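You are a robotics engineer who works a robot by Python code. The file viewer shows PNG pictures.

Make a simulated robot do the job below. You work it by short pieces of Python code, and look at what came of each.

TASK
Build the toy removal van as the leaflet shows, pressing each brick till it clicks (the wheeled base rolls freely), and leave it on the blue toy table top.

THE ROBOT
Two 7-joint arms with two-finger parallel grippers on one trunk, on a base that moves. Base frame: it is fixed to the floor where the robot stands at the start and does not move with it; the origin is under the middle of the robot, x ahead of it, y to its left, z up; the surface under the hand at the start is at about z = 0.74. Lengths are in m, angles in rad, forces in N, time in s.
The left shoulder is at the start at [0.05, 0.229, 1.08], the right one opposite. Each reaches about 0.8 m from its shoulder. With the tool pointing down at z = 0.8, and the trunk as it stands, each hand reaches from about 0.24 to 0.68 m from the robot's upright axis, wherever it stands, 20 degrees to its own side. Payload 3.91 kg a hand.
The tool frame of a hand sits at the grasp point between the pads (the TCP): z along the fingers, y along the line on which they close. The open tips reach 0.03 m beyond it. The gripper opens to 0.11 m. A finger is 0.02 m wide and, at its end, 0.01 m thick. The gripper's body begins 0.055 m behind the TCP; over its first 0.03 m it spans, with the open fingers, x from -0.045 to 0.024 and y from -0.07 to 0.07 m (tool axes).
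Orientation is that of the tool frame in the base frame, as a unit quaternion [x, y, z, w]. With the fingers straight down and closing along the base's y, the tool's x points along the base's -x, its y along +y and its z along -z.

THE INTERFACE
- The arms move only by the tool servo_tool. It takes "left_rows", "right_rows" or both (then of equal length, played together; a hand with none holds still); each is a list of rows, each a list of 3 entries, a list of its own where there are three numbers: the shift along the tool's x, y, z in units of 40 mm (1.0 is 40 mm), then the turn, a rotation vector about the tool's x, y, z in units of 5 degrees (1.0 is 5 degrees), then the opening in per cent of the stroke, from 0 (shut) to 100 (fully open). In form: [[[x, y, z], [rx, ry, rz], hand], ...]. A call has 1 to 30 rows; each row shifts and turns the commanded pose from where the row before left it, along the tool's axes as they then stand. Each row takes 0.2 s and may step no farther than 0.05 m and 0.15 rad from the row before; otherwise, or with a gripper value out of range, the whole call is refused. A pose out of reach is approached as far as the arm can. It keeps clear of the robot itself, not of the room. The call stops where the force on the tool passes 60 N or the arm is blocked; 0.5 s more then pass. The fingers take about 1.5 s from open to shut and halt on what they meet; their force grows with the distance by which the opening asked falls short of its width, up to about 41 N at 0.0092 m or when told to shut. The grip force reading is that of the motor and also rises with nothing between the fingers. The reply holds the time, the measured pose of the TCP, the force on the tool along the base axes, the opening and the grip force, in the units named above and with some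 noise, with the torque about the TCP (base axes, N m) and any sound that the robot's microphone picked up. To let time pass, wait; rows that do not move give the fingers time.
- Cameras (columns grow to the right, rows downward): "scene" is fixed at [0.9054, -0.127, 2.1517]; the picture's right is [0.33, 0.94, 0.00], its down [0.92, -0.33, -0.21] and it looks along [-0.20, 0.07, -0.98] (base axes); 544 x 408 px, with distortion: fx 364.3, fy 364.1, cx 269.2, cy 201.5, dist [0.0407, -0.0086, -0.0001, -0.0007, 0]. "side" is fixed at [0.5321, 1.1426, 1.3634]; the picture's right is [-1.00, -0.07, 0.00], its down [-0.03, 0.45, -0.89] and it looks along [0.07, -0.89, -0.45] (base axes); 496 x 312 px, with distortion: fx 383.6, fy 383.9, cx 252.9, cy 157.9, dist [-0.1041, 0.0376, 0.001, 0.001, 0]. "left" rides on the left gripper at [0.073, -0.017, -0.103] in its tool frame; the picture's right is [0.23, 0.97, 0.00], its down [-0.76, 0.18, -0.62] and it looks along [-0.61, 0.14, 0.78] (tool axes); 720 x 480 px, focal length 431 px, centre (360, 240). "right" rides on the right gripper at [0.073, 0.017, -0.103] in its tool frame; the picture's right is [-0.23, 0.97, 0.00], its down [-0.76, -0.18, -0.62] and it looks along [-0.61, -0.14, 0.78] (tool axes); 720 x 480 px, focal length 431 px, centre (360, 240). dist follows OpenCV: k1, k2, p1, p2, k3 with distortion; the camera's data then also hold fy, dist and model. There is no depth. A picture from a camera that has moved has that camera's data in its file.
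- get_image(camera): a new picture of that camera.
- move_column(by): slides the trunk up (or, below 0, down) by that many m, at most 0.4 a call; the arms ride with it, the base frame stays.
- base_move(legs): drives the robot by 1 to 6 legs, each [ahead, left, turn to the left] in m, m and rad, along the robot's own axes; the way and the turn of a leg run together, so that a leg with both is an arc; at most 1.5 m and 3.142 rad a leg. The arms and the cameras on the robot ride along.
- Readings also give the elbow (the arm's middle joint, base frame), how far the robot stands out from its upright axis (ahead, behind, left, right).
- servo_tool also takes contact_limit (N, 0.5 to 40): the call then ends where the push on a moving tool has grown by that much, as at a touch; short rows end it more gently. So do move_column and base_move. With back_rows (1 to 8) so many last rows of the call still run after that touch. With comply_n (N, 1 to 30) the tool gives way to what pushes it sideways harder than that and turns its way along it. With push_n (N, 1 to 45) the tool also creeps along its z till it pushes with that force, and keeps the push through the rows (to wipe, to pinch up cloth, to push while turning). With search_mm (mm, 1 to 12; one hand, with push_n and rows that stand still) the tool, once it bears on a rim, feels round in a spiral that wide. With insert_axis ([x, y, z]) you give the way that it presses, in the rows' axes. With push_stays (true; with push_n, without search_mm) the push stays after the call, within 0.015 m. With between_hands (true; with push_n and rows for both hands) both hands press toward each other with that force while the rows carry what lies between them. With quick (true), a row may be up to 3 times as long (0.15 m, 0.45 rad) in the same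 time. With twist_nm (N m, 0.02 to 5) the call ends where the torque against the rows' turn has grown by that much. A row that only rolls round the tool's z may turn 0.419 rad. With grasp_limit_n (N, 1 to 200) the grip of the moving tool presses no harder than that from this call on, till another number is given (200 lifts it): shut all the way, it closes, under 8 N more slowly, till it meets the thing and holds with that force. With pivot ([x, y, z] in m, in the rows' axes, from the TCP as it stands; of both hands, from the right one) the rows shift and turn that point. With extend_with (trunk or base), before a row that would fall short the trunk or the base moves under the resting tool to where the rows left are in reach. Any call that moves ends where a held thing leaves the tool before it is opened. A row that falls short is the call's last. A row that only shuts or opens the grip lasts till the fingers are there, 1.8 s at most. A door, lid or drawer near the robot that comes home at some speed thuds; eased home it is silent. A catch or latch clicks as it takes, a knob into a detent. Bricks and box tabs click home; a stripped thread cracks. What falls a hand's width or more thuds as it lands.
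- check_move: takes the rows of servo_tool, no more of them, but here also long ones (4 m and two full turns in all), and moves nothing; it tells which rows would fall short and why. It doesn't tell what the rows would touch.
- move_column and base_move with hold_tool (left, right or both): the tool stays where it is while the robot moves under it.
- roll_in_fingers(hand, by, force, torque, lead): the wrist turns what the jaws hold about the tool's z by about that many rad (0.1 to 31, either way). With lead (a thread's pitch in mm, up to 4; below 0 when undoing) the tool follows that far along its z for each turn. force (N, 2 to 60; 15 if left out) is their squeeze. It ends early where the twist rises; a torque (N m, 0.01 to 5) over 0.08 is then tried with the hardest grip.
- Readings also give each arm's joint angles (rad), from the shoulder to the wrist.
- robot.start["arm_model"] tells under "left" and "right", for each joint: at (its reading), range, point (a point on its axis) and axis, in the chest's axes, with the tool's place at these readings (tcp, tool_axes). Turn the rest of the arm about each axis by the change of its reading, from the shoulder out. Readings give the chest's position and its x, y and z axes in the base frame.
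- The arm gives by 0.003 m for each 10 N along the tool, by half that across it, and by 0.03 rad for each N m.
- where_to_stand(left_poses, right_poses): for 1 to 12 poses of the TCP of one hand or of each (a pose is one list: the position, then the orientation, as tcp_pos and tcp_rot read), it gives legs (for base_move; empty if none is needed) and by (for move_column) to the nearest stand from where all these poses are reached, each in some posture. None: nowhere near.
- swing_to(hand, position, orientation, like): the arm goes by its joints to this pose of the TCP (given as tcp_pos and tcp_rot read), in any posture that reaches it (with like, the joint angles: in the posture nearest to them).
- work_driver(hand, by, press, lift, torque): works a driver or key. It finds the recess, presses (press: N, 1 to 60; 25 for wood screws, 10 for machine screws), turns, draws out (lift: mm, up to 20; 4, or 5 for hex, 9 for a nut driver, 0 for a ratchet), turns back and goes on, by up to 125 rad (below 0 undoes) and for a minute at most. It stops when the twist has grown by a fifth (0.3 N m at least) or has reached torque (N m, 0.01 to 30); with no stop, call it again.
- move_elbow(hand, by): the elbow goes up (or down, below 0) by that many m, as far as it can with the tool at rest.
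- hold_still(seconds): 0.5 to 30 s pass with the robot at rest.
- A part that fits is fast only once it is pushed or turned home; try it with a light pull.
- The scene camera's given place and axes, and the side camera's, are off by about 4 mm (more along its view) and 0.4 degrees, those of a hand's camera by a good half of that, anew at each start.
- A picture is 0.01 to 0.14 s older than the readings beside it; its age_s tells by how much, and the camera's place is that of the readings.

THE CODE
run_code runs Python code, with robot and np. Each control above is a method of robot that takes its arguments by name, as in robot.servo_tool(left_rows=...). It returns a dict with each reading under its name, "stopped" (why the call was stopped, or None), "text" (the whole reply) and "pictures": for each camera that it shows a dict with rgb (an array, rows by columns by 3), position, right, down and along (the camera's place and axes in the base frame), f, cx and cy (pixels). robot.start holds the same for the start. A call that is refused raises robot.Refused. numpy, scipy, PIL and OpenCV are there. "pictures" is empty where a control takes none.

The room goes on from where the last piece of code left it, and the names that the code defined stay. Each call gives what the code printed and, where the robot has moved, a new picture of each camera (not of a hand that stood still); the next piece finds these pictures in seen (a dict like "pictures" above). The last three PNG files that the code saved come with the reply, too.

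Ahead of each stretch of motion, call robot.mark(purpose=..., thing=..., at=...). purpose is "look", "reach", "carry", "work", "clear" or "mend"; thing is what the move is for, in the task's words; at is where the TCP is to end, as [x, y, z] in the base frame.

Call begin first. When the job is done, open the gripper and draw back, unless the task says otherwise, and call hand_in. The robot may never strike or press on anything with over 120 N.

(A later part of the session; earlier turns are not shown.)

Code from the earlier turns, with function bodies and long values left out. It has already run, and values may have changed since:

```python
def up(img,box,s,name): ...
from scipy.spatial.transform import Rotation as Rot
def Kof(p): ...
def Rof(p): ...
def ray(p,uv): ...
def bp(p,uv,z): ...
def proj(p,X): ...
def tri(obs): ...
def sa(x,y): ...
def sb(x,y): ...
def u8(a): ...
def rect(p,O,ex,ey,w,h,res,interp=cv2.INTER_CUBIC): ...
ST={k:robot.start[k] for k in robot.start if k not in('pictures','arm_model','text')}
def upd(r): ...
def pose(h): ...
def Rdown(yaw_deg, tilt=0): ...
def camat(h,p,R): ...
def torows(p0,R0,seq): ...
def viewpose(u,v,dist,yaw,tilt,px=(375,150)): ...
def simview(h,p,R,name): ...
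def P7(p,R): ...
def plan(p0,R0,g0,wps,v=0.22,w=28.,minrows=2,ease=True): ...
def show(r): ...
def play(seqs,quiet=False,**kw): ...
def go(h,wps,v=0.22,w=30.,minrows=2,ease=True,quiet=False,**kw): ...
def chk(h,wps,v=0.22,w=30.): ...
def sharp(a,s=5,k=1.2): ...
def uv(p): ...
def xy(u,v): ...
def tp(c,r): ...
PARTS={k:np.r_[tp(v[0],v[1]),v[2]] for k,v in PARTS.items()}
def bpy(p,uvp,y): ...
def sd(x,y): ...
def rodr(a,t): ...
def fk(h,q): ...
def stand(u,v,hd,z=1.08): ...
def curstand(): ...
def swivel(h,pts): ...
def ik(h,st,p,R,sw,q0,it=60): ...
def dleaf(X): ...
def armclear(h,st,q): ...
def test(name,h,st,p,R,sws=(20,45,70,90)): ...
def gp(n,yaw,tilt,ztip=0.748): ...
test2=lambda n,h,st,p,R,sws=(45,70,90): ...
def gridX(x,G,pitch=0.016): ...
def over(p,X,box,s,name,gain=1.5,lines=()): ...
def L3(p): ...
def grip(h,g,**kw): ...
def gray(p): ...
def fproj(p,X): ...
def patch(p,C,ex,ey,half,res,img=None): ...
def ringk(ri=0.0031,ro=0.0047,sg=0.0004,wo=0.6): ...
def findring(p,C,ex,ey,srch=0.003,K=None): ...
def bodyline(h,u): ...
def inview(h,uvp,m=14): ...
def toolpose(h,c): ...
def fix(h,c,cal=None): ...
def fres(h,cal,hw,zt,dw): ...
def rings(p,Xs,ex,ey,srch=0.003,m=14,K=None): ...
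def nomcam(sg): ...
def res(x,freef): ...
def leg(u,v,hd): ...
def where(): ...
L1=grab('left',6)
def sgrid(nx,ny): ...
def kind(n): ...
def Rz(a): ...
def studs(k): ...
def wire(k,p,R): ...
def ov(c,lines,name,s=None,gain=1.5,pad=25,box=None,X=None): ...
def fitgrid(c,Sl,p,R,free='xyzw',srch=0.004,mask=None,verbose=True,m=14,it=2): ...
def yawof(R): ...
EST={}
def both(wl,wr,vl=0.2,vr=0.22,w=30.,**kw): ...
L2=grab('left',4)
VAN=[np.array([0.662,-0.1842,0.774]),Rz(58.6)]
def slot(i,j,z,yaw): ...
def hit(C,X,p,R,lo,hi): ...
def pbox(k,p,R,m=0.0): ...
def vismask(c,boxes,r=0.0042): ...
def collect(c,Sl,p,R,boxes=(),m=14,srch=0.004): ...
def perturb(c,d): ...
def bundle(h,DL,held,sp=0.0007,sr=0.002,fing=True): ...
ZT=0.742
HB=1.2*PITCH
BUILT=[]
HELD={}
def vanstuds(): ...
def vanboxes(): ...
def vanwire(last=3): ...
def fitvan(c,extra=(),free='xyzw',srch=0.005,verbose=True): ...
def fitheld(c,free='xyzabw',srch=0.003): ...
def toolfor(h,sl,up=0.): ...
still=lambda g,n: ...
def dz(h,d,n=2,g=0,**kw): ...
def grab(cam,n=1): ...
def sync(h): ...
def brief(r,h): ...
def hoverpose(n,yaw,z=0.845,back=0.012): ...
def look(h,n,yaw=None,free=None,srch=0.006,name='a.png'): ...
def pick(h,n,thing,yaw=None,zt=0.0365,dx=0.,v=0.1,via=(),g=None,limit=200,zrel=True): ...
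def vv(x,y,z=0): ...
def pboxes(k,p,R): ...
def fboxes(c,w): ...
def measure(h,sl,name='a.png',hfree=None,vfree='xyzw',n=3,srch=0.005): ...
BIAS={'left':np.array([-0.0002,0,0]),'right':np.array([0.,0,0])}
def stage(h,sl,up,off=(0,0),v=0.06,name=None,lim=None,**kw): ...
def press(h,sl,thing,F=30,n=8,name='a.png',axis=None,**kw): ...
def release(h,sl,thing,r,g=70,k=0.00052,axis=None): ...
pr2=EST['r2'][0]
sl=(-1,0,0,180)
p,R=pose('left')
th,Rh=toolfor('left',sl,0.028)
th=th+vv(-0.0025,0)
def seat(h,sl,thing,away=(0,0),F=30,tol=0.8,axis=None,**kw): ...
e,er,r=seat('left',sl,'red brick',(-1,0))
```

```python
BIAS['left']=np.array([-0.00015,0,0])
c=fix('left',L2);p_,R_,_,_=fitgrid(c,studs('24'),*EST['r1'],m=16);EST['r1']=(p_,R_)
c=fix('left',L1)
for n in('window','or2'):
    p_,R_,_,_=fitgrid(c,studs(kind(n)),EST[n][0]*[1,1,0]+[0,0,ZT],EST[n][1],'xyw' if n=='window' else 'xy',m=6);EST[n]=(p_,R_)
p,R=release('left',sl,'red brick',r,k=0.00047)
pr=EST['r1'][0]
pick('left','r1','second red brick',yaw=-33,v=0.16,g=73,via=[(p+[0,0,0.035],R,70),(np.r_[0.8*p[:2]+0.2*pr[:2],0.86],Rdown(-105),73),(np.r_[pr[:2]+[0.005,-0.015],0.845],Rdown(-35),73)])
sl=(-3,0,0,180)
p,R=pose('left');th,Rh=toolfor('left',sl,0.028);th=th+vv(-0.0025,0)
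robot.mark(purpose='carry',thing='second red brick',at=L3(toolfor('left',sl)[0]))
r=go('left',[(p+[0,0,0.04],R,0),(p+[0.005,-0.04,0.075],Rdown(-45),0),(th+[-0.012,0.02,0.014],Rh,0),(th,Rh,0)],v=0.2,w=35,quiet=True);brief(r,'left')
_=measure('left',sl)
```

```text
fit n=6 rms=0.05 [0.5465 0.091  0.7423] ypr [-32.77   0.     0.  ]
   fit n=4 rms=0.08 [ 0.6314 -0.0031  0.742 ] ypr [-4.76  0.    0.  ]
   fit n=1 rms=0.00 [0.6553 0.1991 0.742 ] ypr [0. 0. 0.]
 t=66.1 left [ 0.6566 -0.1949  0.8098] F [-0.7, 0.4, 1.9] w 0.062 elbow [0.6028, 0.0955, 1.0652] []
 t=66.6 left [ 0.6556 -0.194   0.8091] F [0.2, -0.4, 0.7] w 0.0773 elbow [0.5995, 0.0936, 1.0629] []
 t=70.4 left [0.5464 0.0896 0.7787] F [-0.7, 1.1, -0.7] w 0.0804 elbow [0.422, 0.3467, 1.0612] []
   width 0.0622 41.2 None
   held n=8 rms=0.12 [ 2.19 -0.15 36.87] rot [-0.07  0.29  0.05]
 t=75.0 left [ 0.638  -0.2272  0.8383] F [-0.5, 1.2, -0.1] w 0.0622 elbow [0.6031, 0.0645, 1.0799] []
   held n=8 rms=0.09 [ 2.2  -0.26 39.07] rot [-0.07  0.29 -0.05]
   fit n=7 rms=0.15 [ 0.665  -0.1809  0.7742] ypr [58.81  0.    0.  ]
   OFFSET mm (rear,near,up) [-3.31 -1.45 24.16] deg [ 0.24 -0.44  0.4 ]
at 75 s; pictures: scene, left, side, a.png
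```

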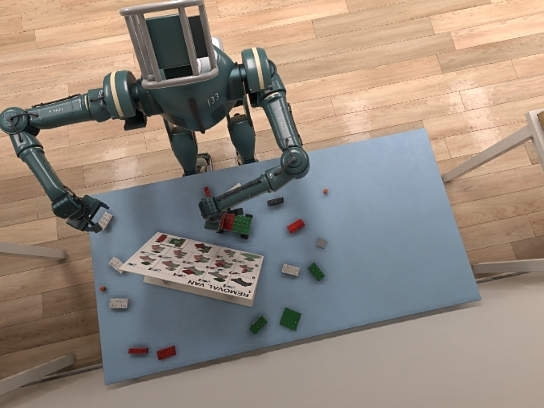

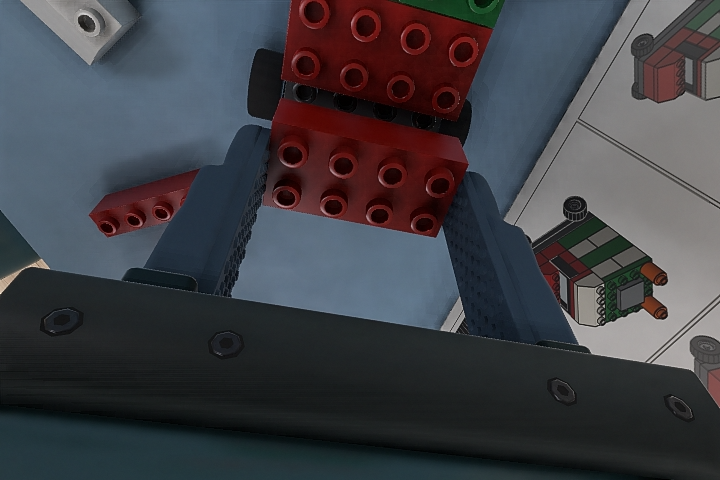

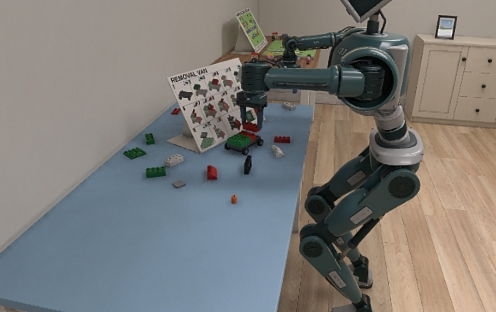

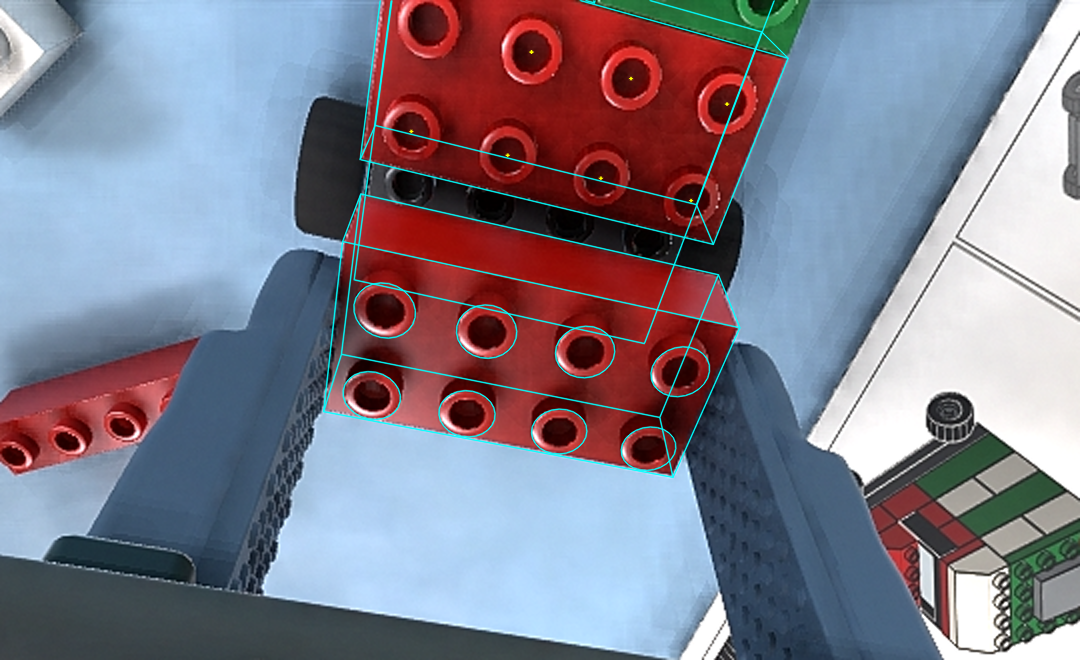

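```python
c=measure.c
p_,R_,_,_=fitgrid(c,studs('14'),np.r_[PARTS['r14a'][:2]+[0,0.003],ZT],Rz(-90),'xyw',0.006,mask=vismask(c,fboxes(c,0.0622)));EST['r14a']=(p_,R_)
e,er,r=seat('left',sl,'second red brick',(-1,0))
```

```text
fit n=2 rms=0.04 [ 0.5222 -0.2412  0.742 ] ypr [-90.49   0.     0.  ]
 t=76.0 left [ 0.6376 -0.2239  0.8204] F [0.1, 1.2, -0.2] w 0.0622 elbow [0.6048, 0.0712, 1.0693] []
   held n=8 rms=0.09 [ 2.18 -0.24 39.1 ] rot [-0.07  0.29 -0.04]
   fit n=9 rms=0.06 [ 0.6633 -0.1793  0.7737] ypr [58.82  0.    0.  ]
   OFFSET mm (rear,near,up) [-1.86  1.37  7.56] deg [ 0.19  0.2  -0.14]
 t=76.8 left [ 0.6394 -0.2237  0.8185] F [0.1, -0.5, -0.8] w 0.0622 elbow [0.6036, 0.0694, 1.069] []
   held n=8 rms=0.10 [ 2.19 -0.24 39.09] rot [-0.07  0.29 -0.04]
   fit n=9 rms=0.08 [ 0.664  -0.1805  0.774 ] ypr [58.83  0.    0.  ]
   OFFSET mm (rear,near,up) [-0.33 -0.54  4.48] deg [-0.36  0.09 -0.1 ]
 t=78.8 left [ 0.6367 -0.2255  0.8149] F [-3.0, 1.4, 28.2] w 0.0622 elbow [0.6045, 0.0656, 1.0602] ['heard: click']
   torque [0.31, 0.15, 0.08]
   held n=8 rms=0.09 [ 2.16 -0.24 39.07] rot [-0.07  0.29 -0.08]
   fit n=9 rms=0.08 [ 0.6618 -0.1825  0.7742] ypr [58.59  0.    0.  ]
   OFFSET mm (rear,near,up) [-0.05 -0.1  -0.13] deg [-0.14 -0.05  0.15]
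at 79 s; pictures: scene, left, side, a.png
```

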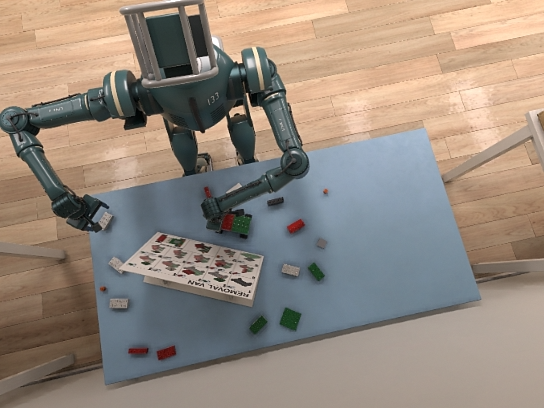

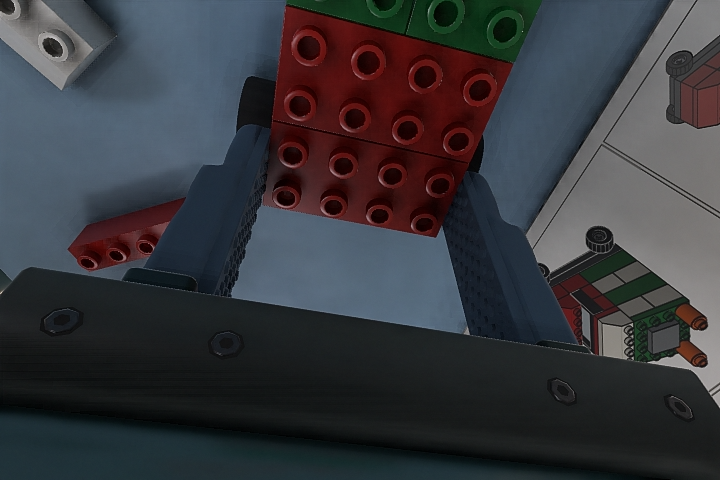

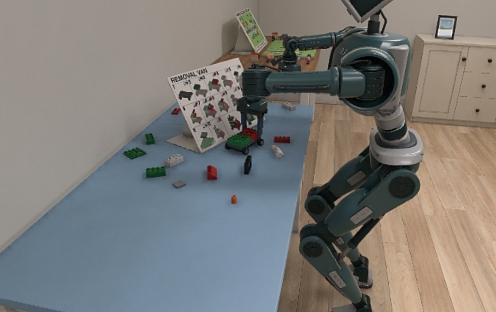

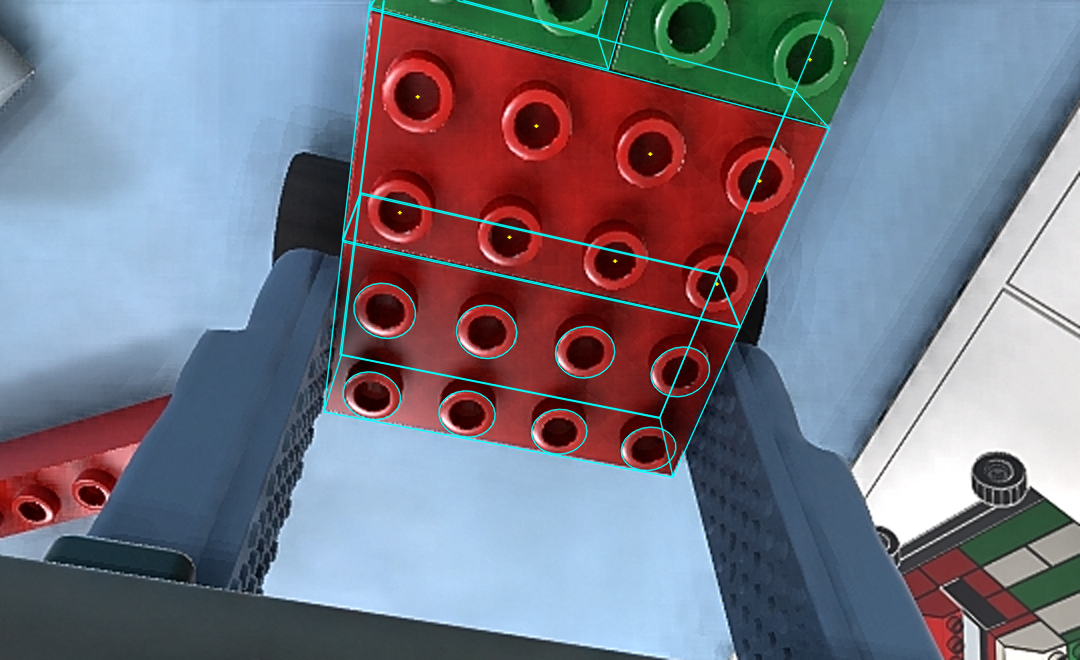

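```python
def rf(a,l,z,yaw,tilt=0,st=None):
    c,Rc=st or curstand();h=Rz(yawof(Rc));return np.r_[(c+h.apply([a,l,0]))[:2],z],Rdown(yawof(Rc)+yaw,tilt)
def infr(st,p): return st[1].inv().apply(np.r_[p[:2],0]-np.r_[st[0][:2],0])[:2]
p,R=release('left',sl,'second red brick',r,k=0.00049)
look('right','w1',-138)
SL=stand(0.58,-0.16,-32)
ph,Rh=hoverpose('w4',-33,z=0.85);a,l=infr(SL,ph);pl,Rl=rf(a,l,0.85,-33-yawof(SL[1]));print(a,l,pl)
wl=[(p+[0,0,0.04],R,70),(p+[0.0,0.05,0.07],Rdown(-112),73),(pl,Rl,73)]
pw,Rw=EST['w1'];Rt=Rdown(yawof(Rw));tg=np.r_[pw[:2],(pw[2]+ZT)/2+0.036]
wr=[(tg+[0,0,0.035],Rt,73),(tg,Rt,73)]
print(chk('left',wl))
robot.mark(purpose='reach',thing='white brick',at=L3(tg))
r=both(wl,wr,vl=0.22,vr=0.08,w=35,quiet=True);brief(r,'left');brief(r,'right')
def close(h,n,Rp,zt,dx=0.,limit=200):
    k=kind(n);pt,Rt=sync(h);HELD[h]=(k,Rt.inv().apply(EST[n][0]-pt),Rt.inv()*Rp)
    r=grip(h,0,grasp_limit_n=limit);print('   width',r[h+'_width'],r[h+'_grip_force'],r['stopped'])
    c=fix(h,grab(h,3));pt,Rt=c['tool'];ST[h+'_tcp_pos'],ST[h+'_tcp_rot']=pt,Rt.as_quat()
    if k!='tile': fitheld(c,'xy' if k=='round' else 'xyzw',0.005)
    pick.c=c;return c
c=close('right','w1',Rw,0.036)
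sv=HELD['right'];fitheld(c,'xyzabw');HELD['right']=sv
```

```text
t=79.6 left [ 0.6388 -0.2233  0.8125] F [-0.1, 0.6, 2.4] w 0.0622 elbow [0.6029, 0.0695, 1.06] []
 t=80.2 left [ 0.6373 -0.2249  0.8122] F [-0.7, 0.2, -0.1] w 0.0771 elbow [0.603, 0.0677, 1.0607] []
   fit n=8 rms=0.04 [ 0.4912 -0.6456  0.7416] ypr [-136.42    0.      0.  ]
0.42228784910150924 0.44326062005845174 [0.6898 0.2294 0.85  ]
every row is in reach
 t=84.8 left [0.6901 0.2295 0.8501] F [0.6, 0.5, 0.2] w 0.0804 elbow [0.4153, 0.3496, 1.0769] []
 t=84.8 right [ 0.4922 -0.6475  0.779 ] F [-0.1, -0.2, 0.6] w 0.0804 elbow [0.2112, -0.6979, 1.0678] []
   width 0.0622 41.4 None
   held n=8 rms=0.08 [ 0.92 -0.01 36.09] rot [-0.06  0.06  0.02]
   held n=8 rms=0.06 [ 0.72 -0.02 36.15] rot [-0.07 -0.34  0.01]
at 86 s; pictures: scene, right, left, side, a.png
```

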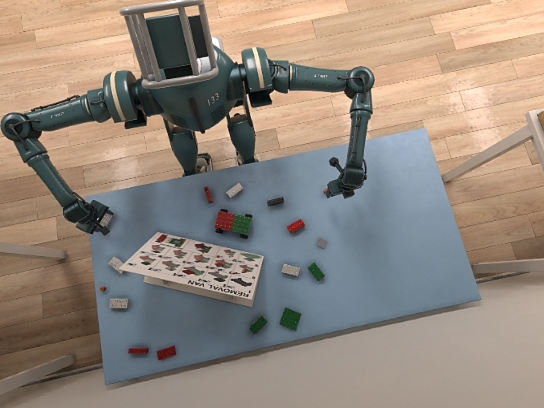

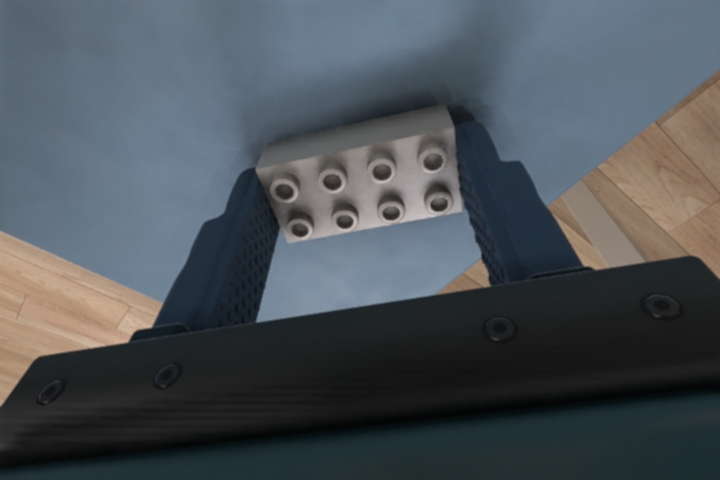

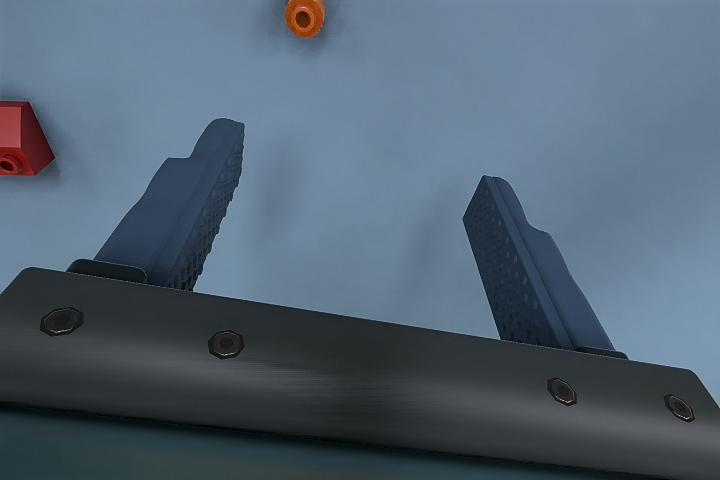

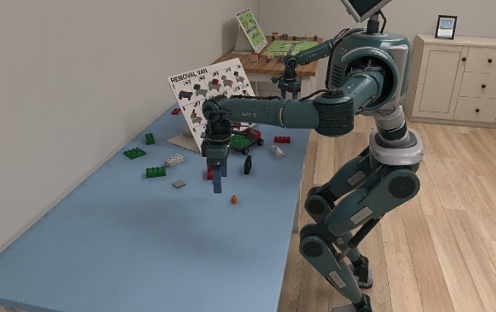

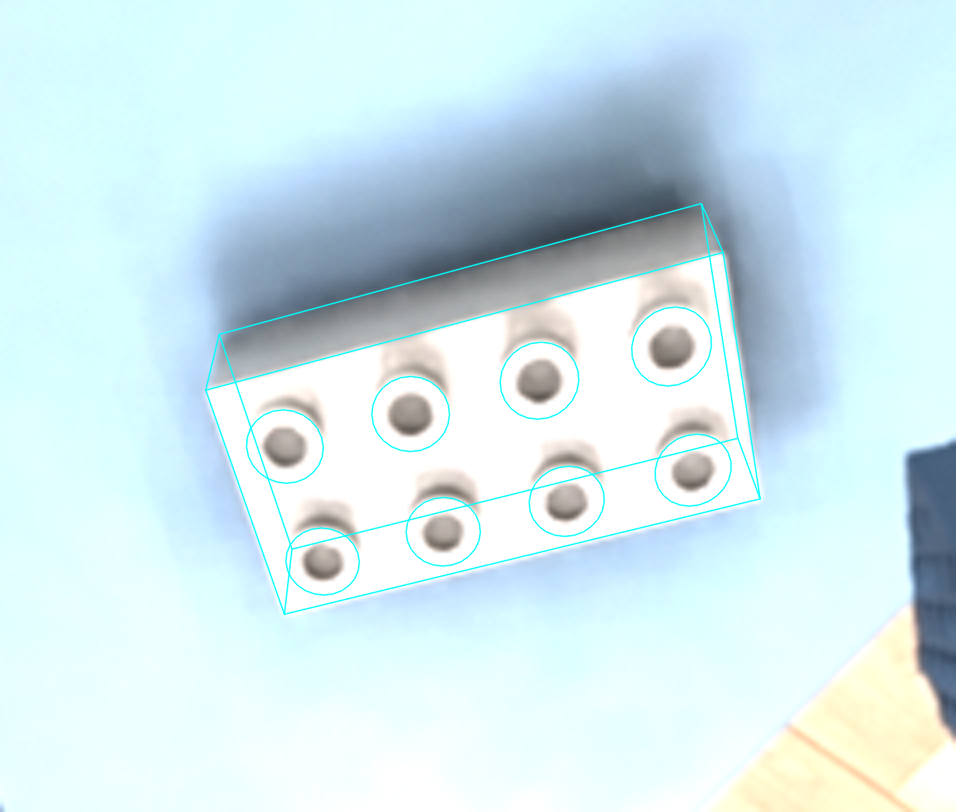

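```python
def pathclear(h,wps,sw=None,st=None,start=None,q=None,verbose=True):
    st=st or curstand();q=np.array(ST[h+'_joint angles']) if q is None else q
    sw=swivel(h,fk(h,q)[2]) if sw is None else sw
    p0,R0=start or pose(h);seq=plan(p0,R0,0,wps,0.2,35);m=np.full(4,9.);emax=0;Q=[]
    for p,R,g in seq:
        q,e,s=ik(h,st,p,R,sw,q,30);m=np.minimum(m,armclear(h,st,q));emax=max(emax,e);Q.append(q)
    Q=np.array(Q)
    if verbose: print('   leaflet clearance (upper,fore,wrist,hand)',m.round(3),'ik err %.4f'%emax,'sw %.0f'%sw,'\n   qmin',Q.min(0).round(2),'qmax',Q.max(0).round(2))
    return m,emax,q
sl=(1,0,HB,180)
p,R=pose('right');th,Rh=toolfor('right',sl,0.022)
wr=[(p+[0,0,0.035],R,0),(p+[0.0,0.06,0.075],Rdown(-134),0),(np.array([0.535,-0.39,0.87]),Rdown(-126),0),(th+[-0.02,-0.025,0.015],Rh,0),(th,Rh,0)]
m,e_,_=pathclear('right',wr);print(chk('right',wr))
if m.min()>0.025:
    robot.mark(purpose='carry',thing='white brick',at=L3(toolfor('right',sl)[0]))
    r=go('right',wr,v=0.2,w=35,quiet=True);brief(r,'right')
    _=measure('right',sl,srch=0.006)
```

```text
leaflet clearance (upper,fore,wrist,hand) [0.26  0.164 0.111 0.061] ik err 0.2990 sw 78 
   qmin [-1.15  1.57 -1.59  1.72 -1.68  1.3  -0.51] qmax [ 1.3   2.57  1.48  2.26 -1.48  1.42  0.33]
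every row is in reach
 t=89.6 right [ 0.6669 -0.1698  0.8512] F [-0.3, 0.7, 0.4] w 0.0622 elbow [0.5377, -0.4412, 1.0568] []
   held n=8 rms=0.11 [ 0.94  0.01 36.08] rot [-0.06  0.06 -0.05]
   fit n=15 rms=0.27 [ 0.6642 -0.1825  0.7743] ypr [58.7  0.   0. ]
   OFFSET mm (rear,near,up) [-2.44  3.78 21.43] deg [ 0.06 -0.31 -0.16]
at 90 s; pictures: scene, right, side, a.png
```

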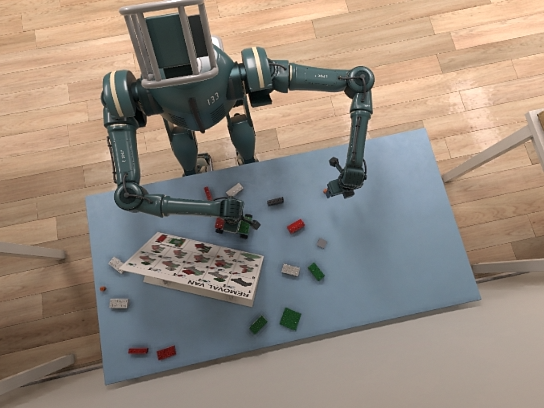

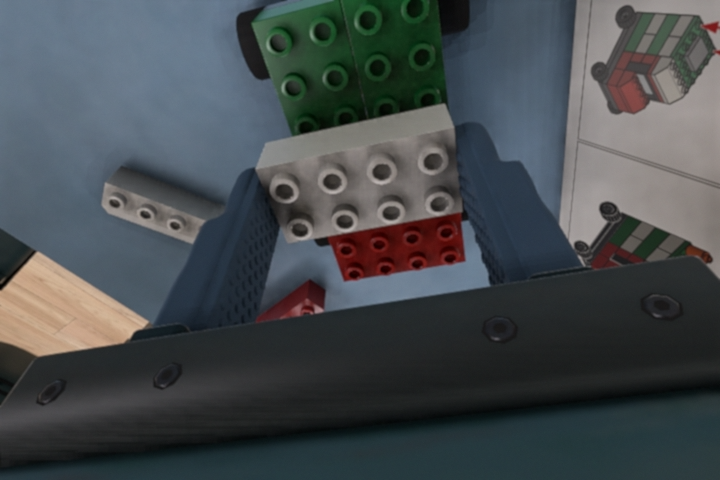

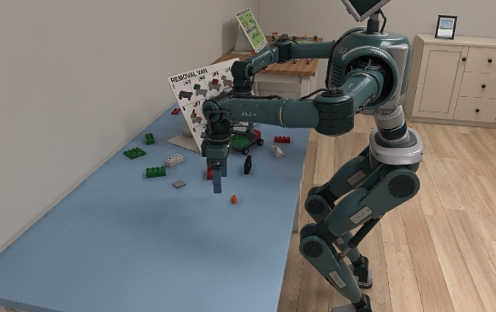

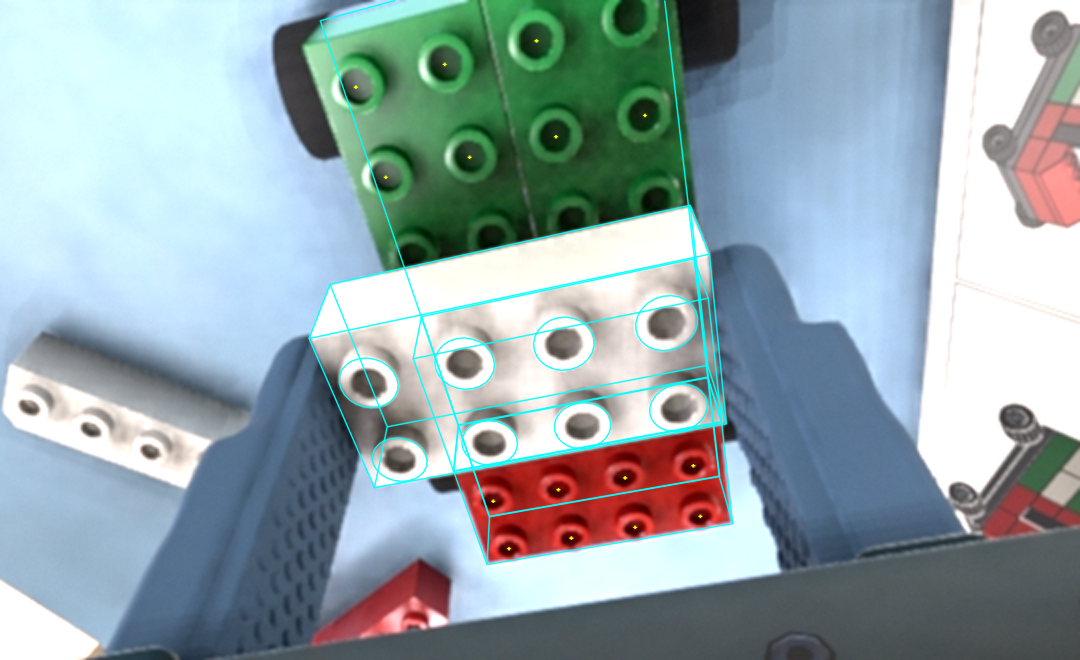

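```python
e,er,r=seat('right',sl,'white brick',(0,0))
```

```text
t=90.6 right [ 0.6746 -0.1677  0.8362] F [0.5, -0.2, -0.5] w 0.0622 elbow [0.5375, -0.4341, 1.0509] []
   held n=8 rms=0.13 [ 0.94  0.   36.08] rot [-0.06  0.06 -0.1 ]
   fit n=16 rms=0.25 [ 0.664  -0.1822  0.7731] ypr [58.59  0.    0.  ]
   OFFSET mm (rear,near,up) [ 1.18 -1.56  6.79] deg [-0.03  0.13 -0.08]
 t=91.2 right [ 0.6711 -0.1691  0.8353] F [-0.1, 0.7, -0.5] w 0.0622 elbow [0.5373, -0.4348, 1.0456] []
   held n=8 rms=0.13 [ 0.94  0.01 36.07] rot [-0.06  0.06 -0.1 ]
   fit n=16 rms=0.24 [ 0.6639 -0.1827  0.7729] ypr [58.6  0.   0. ]
   OFFSET mm (rear,near,up) [-0.64 -0.33  5.91] deg [-0.1   0.12  0.44]
 t=93.0 right [ 0.6731 -0.1669  0.8339] F [-0.2, -0.1, 28.7] w 0.0622 elbow [0.5365, -0.4327, 1.0426] []
   torque [0.09, 0.19, -0.04]
   held n=8 rms=0.13 [ 0.94  0.01 36.08] rot [-0.06  0.06 -0.1 ]
   fit n=16 rms=0.22 [ 0.6659 -0.1788  0.7744] ypr [58.81  0.    0.  ]
   OFFSET mm (rear,near,up) [-0.86 -0.27  3.65] deg [-0.1  -0.44  0.46]
at 93 s; pictures: scene, right, side, a.png
```

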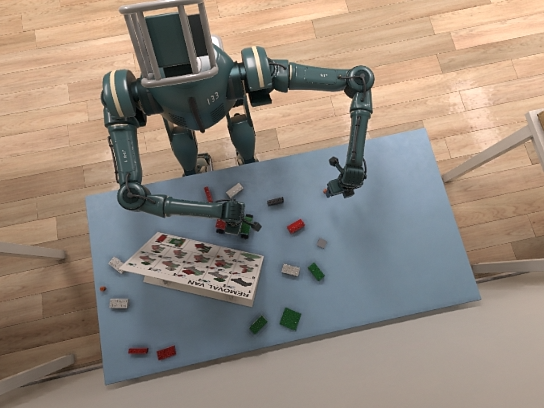

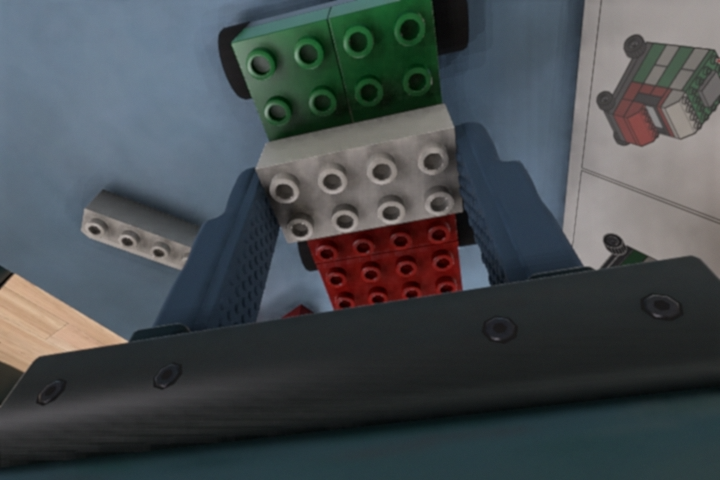

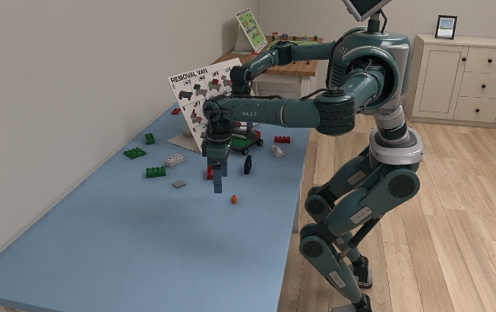

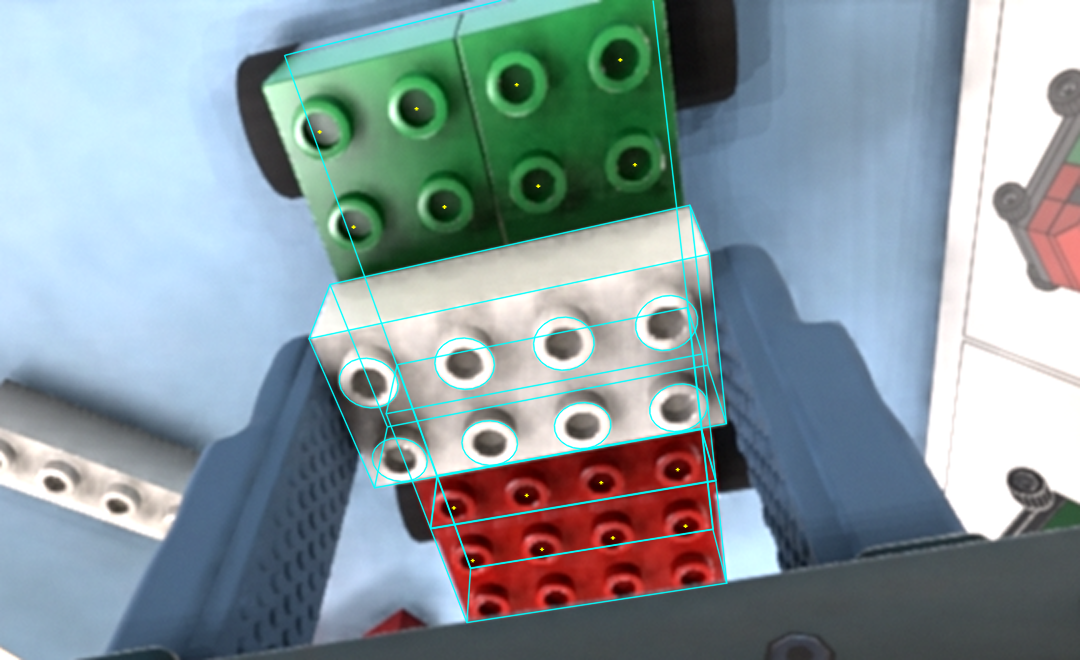

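```python
robot.mark(purpose='mend',thing='white brick',at=L3(toolfor('right',sl)[0]))
r=dz('right',28.7*0.00049+0.0012,n=4);brief(r,'right')
e,er=measure('right',sl,None)
def nudge(h,sl,up,off=(0,0),gain=0.75,rgain=0.6,rows=2,name=None,**kw):
    p,R=pose(h);tp_,tR=toolfor(h,sl,up);tp_=tp_+vv(off[0],off[1])+tR.apply(BIAS[h])*[1,1,0]
    k,hp,hR=HELD[h];a=p+R.apply(hp);b=tp_+tR.apply(hp)      # move the part's foot
    b=a+(b-a)*[gain,gain,1];w=(tR*R.inv()).as_rotvec()*[rgain*0.5,rgain*0.5,rgain];R2=Rot.from_rotvec(w)*R
    r=go(h,[(b-R2.apply(hp),R2,0)],v=0.03,minrows=rows,quiet=True);brief(r,h)
    e,er=measure(h,sl,name,**kw)
    e=e-VAN[1].inv().apply(tR.apply(BIAS[h]))*[1e3,1e3,0]
    return e,er,r
```

```text
t=94.2 right [ 0.6723 -0.1696  0.8341] F [-0.4, -0.4, -0.5] w 0.0622 elbow [0.5384, -0.4336, 1.0445] []
   held n=8 rms=0.13 [ 0.92  0.01 36.09] rot [-0.06  0.06 -0.12]
   fit n=16 rms=0.20 [ 0.6644 -0.1814  0.7744] ypr [58.67  0.    0.  ]
   OFFSET mm (rear,near,up) [-1.   -0.47  3.89] deg [-0.09  0.13  0.41]
at 94 s; pictures: scene, side
```

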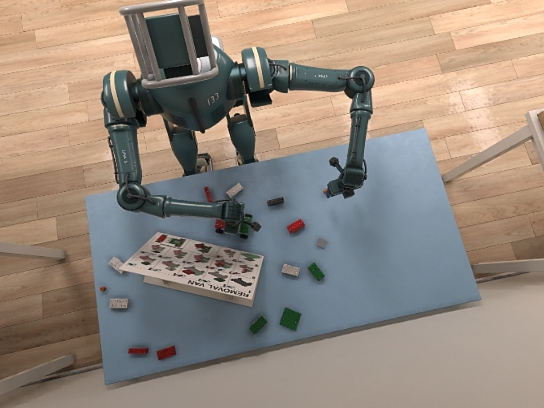

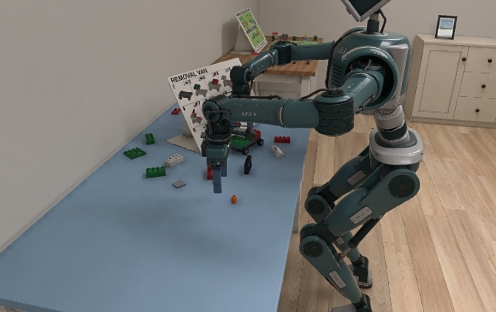

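```python
def aligned(e,er,tol=0.5): return np.hypot(abs(e[0])+abs(er[2])*0.3,e[1])<tol+0.08
e,er,r=nudge('right',sl,0.0049,gain=0.9)
if not aligned(e,er): e,er,r=nudge('right',sl,0.0046)
if aligned(e,er): e,er,r=press('right',sl,'white brick')
```

```text
t=94.9 right [ 0.673  -0.1681  0.8328] F [0.5, 0.1, -0.1] w 0.0622 elbow [0.5368, -0.4326, 1.0468] []
   held n=8 rms=0.13 [ 0.93  0.   36.09] rot [-0.06  0.06 -0.12]
   fit n=16 rms=0.24 [ 0.6634 -0.183   0.7738] ypr [58.67  0.    0.  ]
   OFFSET mm (rear,near,up) [0.17 0.14 4.04] deg [-0.03  0.29 -0.08]
 t=96.7 right [ 0.6726 -0.1667  0.8296] F [0.8, 0.1, 32.2] w 0.0622 elbow [0.5389, -0.4323, 1.0435] ['heard: click']
   torque [-0.06, 0.31, 0.08]
   held n=8 rms=0.13 [ 0.94  0.   36.08] rot [-0.06  0.06 -0.1 ]
   fit n=16 rms=0.21 [ 0.6656 -0.1803  0.7736] ypr [58.61  0.    0.  ]
   OFFSET mm (rear,near,up) [-0.03  0.05 -0.35] deg [-0.15 -0.25  0.07]
at 97 s; pictures: scene, right, side, a.png
```

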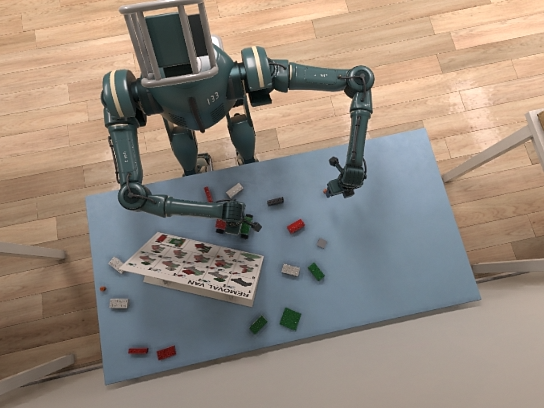

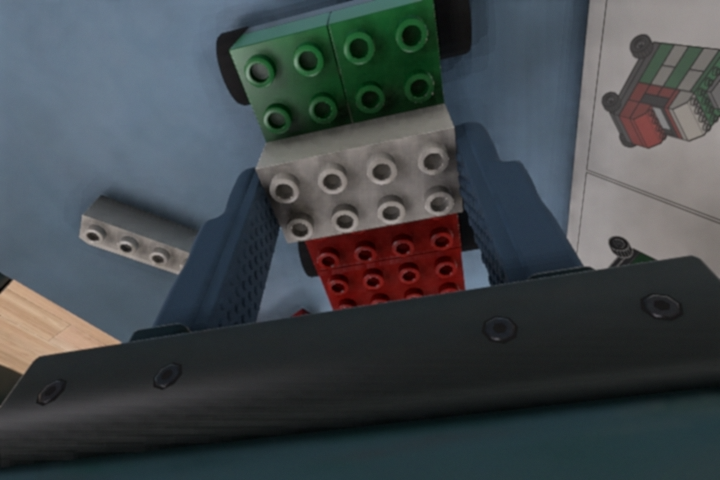

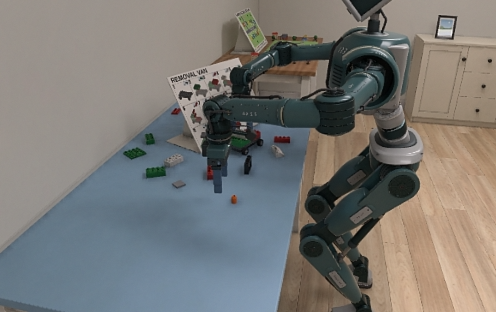

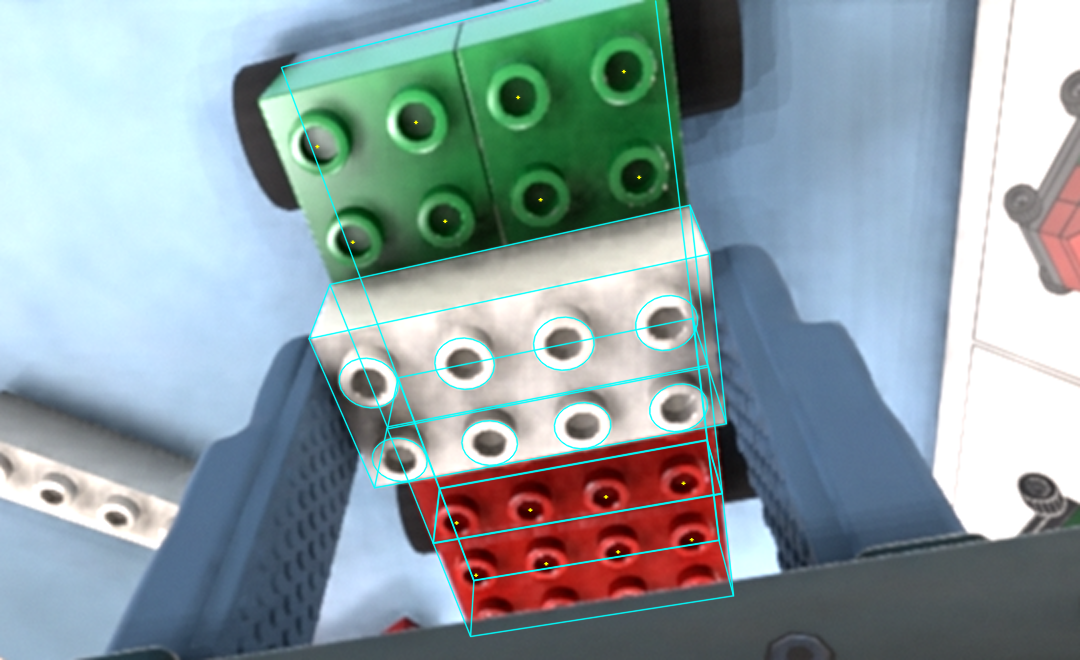

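```python
p,R=release('right',sl,'white brick',r,k=0.00048)
pp,Rp=rf(0.34,-0.31,0.88,-33)
wr=[(p+[0,0,0.035],R,70),(p+[-0.05,-0.05,0.055],Rdown(-112),73),(pp,Rp,73)]
m,_,_=pathclear('right',wr,sw=90);print(chk('right',wr))
robot.mark(purpose='clear',thing='white brick',at=L3(pp))
r=go('right',wr,v=0.22,w=35,quiet=True);brief(r,'right');print(r['right_joint angles'])
ph,Rh=hoverpose('w4',-33,z=0.85)
robot.mark(purpose='reach',thing='second white brick',at=L3(np.r_[ph[:2],ZT+0.036]))
r=upd(robot.base_move(legs=[leg(0.58,-0.16,-32)]));show(r);where()
look('left','w4',-33)
```

```text
t=97.8 right [ 0.6717 -0.1683  0.8291] F [0.6, 0.3, -2.0] w 0.0622 elbow [0.5375, -0.4322, 1.0448] []
 t=98.5 right [ 0.6726 -0.1686  0.8291] F [0.4, 0.4, -1.0] w 0.0772 elbow [0.5353, -0.4341, 1.0464] []
   leaflet clearance (upper,fore,wrist,hand) [0.156 0.165 0.116 0.066] ik err 0.0000 sw 90 
   qmin [ 1.51  0.08 -1.61  1.38 -1.62  1.52 -1.69] qmax [ 1.57  1.36 -1.54  2.24 -1.58  1.57  0.14]
every row is in reach
 t=101.6 right [ 0.5051 -0.5076  0.8791] F [-0.4, -0.6, 1.1] w 0.0801 elbow [0.2722, -0.6954, 1.0725] []
[1.492, 1.372, -1.524, 2.246, -1.599, 1.552, -1.696]
t=107.6 stopped=stopped in leg 1: the robot was blocked (the scanner: something stands in the base's way); the commanded pose is now the measured one
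  left [0.8688 0.0185 0.8493] z [-0.003 -0.005 -1.   ] yaw -28.2 F [-0.2, 0.1, -0.5] T [0.02, -0.04, -0.02] w 0.0804 g 0.1
  right [ 0.3719 -0.5556  0.8781] z [ 0.003  0.001 -1.   ] yaw -67.6 F [-1.4, 0.2, 0.0] T [-0.01, 0.04, -0.01] w 0.0801 g 0.0
  > stops so far: 1
  > stopped in leg 1: the robot was blocked (the scanner: something stands in the base's way); the commanded pose is now the measured one
stand [ 0.5732 -0.1707] hd -27.0 z 1.077
   fit n=6 rms=0.05 [ 0.8983 -0.0361  0.7417] ypr [-33.25   0.     0.  ]
at 108 s; pictures: scene, right, left, side, a.png
```

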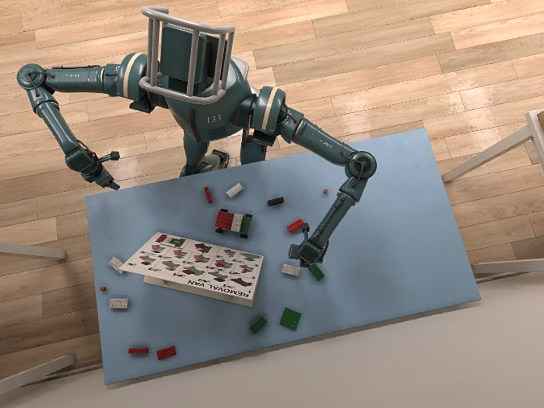

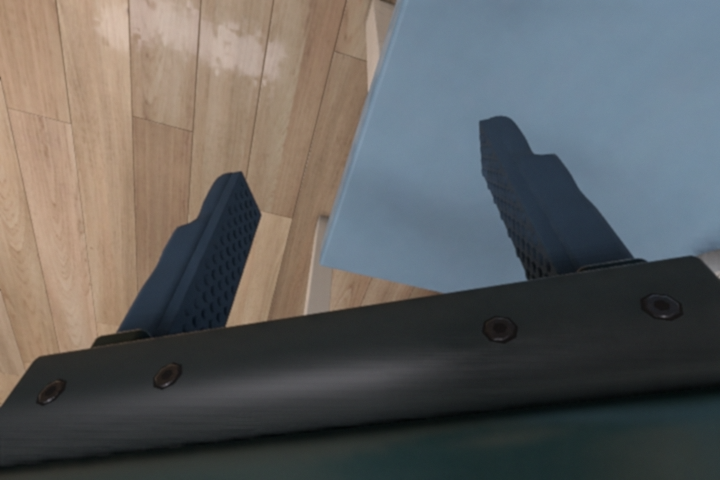

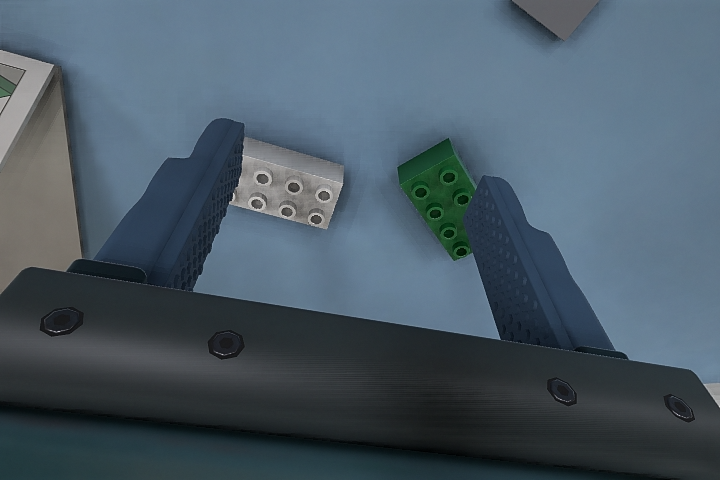

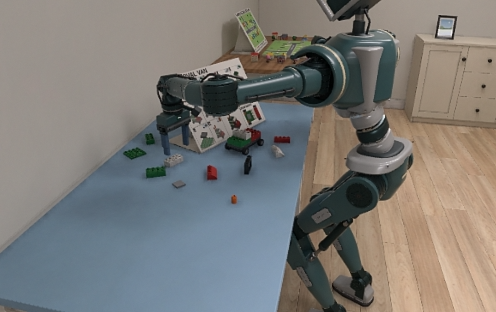

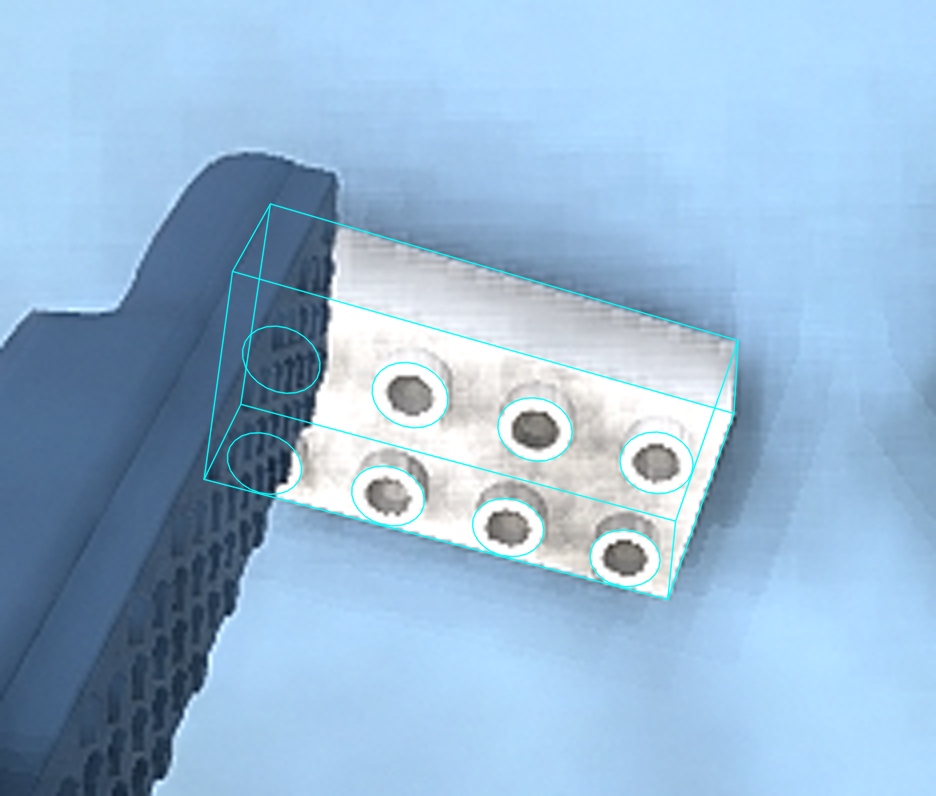

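```python
c=look.c
p_,R_,_,_=fitgrid(c,studs('24'),*EST['g3'],'xyzw',0.005,mask=vismask(c,fboxes(c,0.0804)));EST['g3']=(p_,R_)
pw,Rw=EST['w4'];Rt=Rdown(yawof(Rw));tg=np.r_[pw[:2],ZT+0.036]
m,e_,q=pathclear('left',[(tg+[0,0,0.04],Rt,73),(tg,Rt,73)])
if m.min()>0.015:
    pick('left','w4','second white brick',yaw=-33,v=0.11)
    sl=(3,0,HB,180)
    p,R=pose('left');th,Rh=toolfor('left',sl,0.03);th=th+vv(0.003,0)
    wl=[(p+[0,0.003,0.04],R,0),(p+[-0.06,0.01,0.085],Rdown(-50),0),(th+[0.02,0.03,0.012],Rh,0),(th,Rh,0)]
    m,e_,q=pathclear('left',wl)
    if m.min()>0.015:
        robot.mark(purpose='carry',thing='second white brick',at=L3(toolfor('left',sl)[0]))
        r=go('left',wl,v=0.16,w=35,quiet=True);brief(r,'left')
        _=measure('left',sl,srch=0.006)
```

```text
fit n=5 rms=0.03 [0.9356 0.0519 0.742 ] ypr [-71.15   0.     0.  ]
   leaflet clearance (upper,fore,wrist,hand) [0.357 0.091 0.068 0.04 ] ik err 0.0000 sw 84 
   qmin [ 1.32  1.12 -1.7   1.47  1.48 -1.43  0.38] qmax [ 1.56  1.3  -1.56  1.66  1.56 -1.34  0.44]
 t=109.3 left [ 0.8992 -0.0352  0.779 ] F [0.6, -0.1, 0.7] w 0.0804 elbow [0.7199, 0.1863, 1.058] ['stops so far: 1']
   width 0.0625 40.8 None
   held n=8 rms=0.14 [ 0.78 -0.18 36.91] rot [-0.2   0.23  0.11]
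   leaflet clearance (upper,fore,wrist,hand) [0.354 0.1   0.073 0.041] ik err 0.0000 sw 79 
   qmin [ 1.54  0.99 -2.1   1.49  1.58 -1.38 -0.44] qmax [ 1.96  1.26 -1.81  2.18  1.64 -1.3   0.38]
 t=114.2 left [ 0.6923 -0.1359  0.8599] F [0.9, -1.0, 0.2] w 0.0625 elbow [0.7331, 0.1605, 1.0842] ['stops so far: 1']
   held n=8 rms=0.12 [ 0.81 -0.22 36.74] rot [-0.2   0.23  0.11]
   fit n=10 rms=0.05 [ 0.6625 -0.1825  0.7734] ypr [58.57  0.    0.  ]
   OFFSET mm (rear,near,up) [ 5.96 -0.23 29.18] deg [ 0.46 -0.02 -0.07]
at 114 s; pictures: scene, left, side, a.png
```

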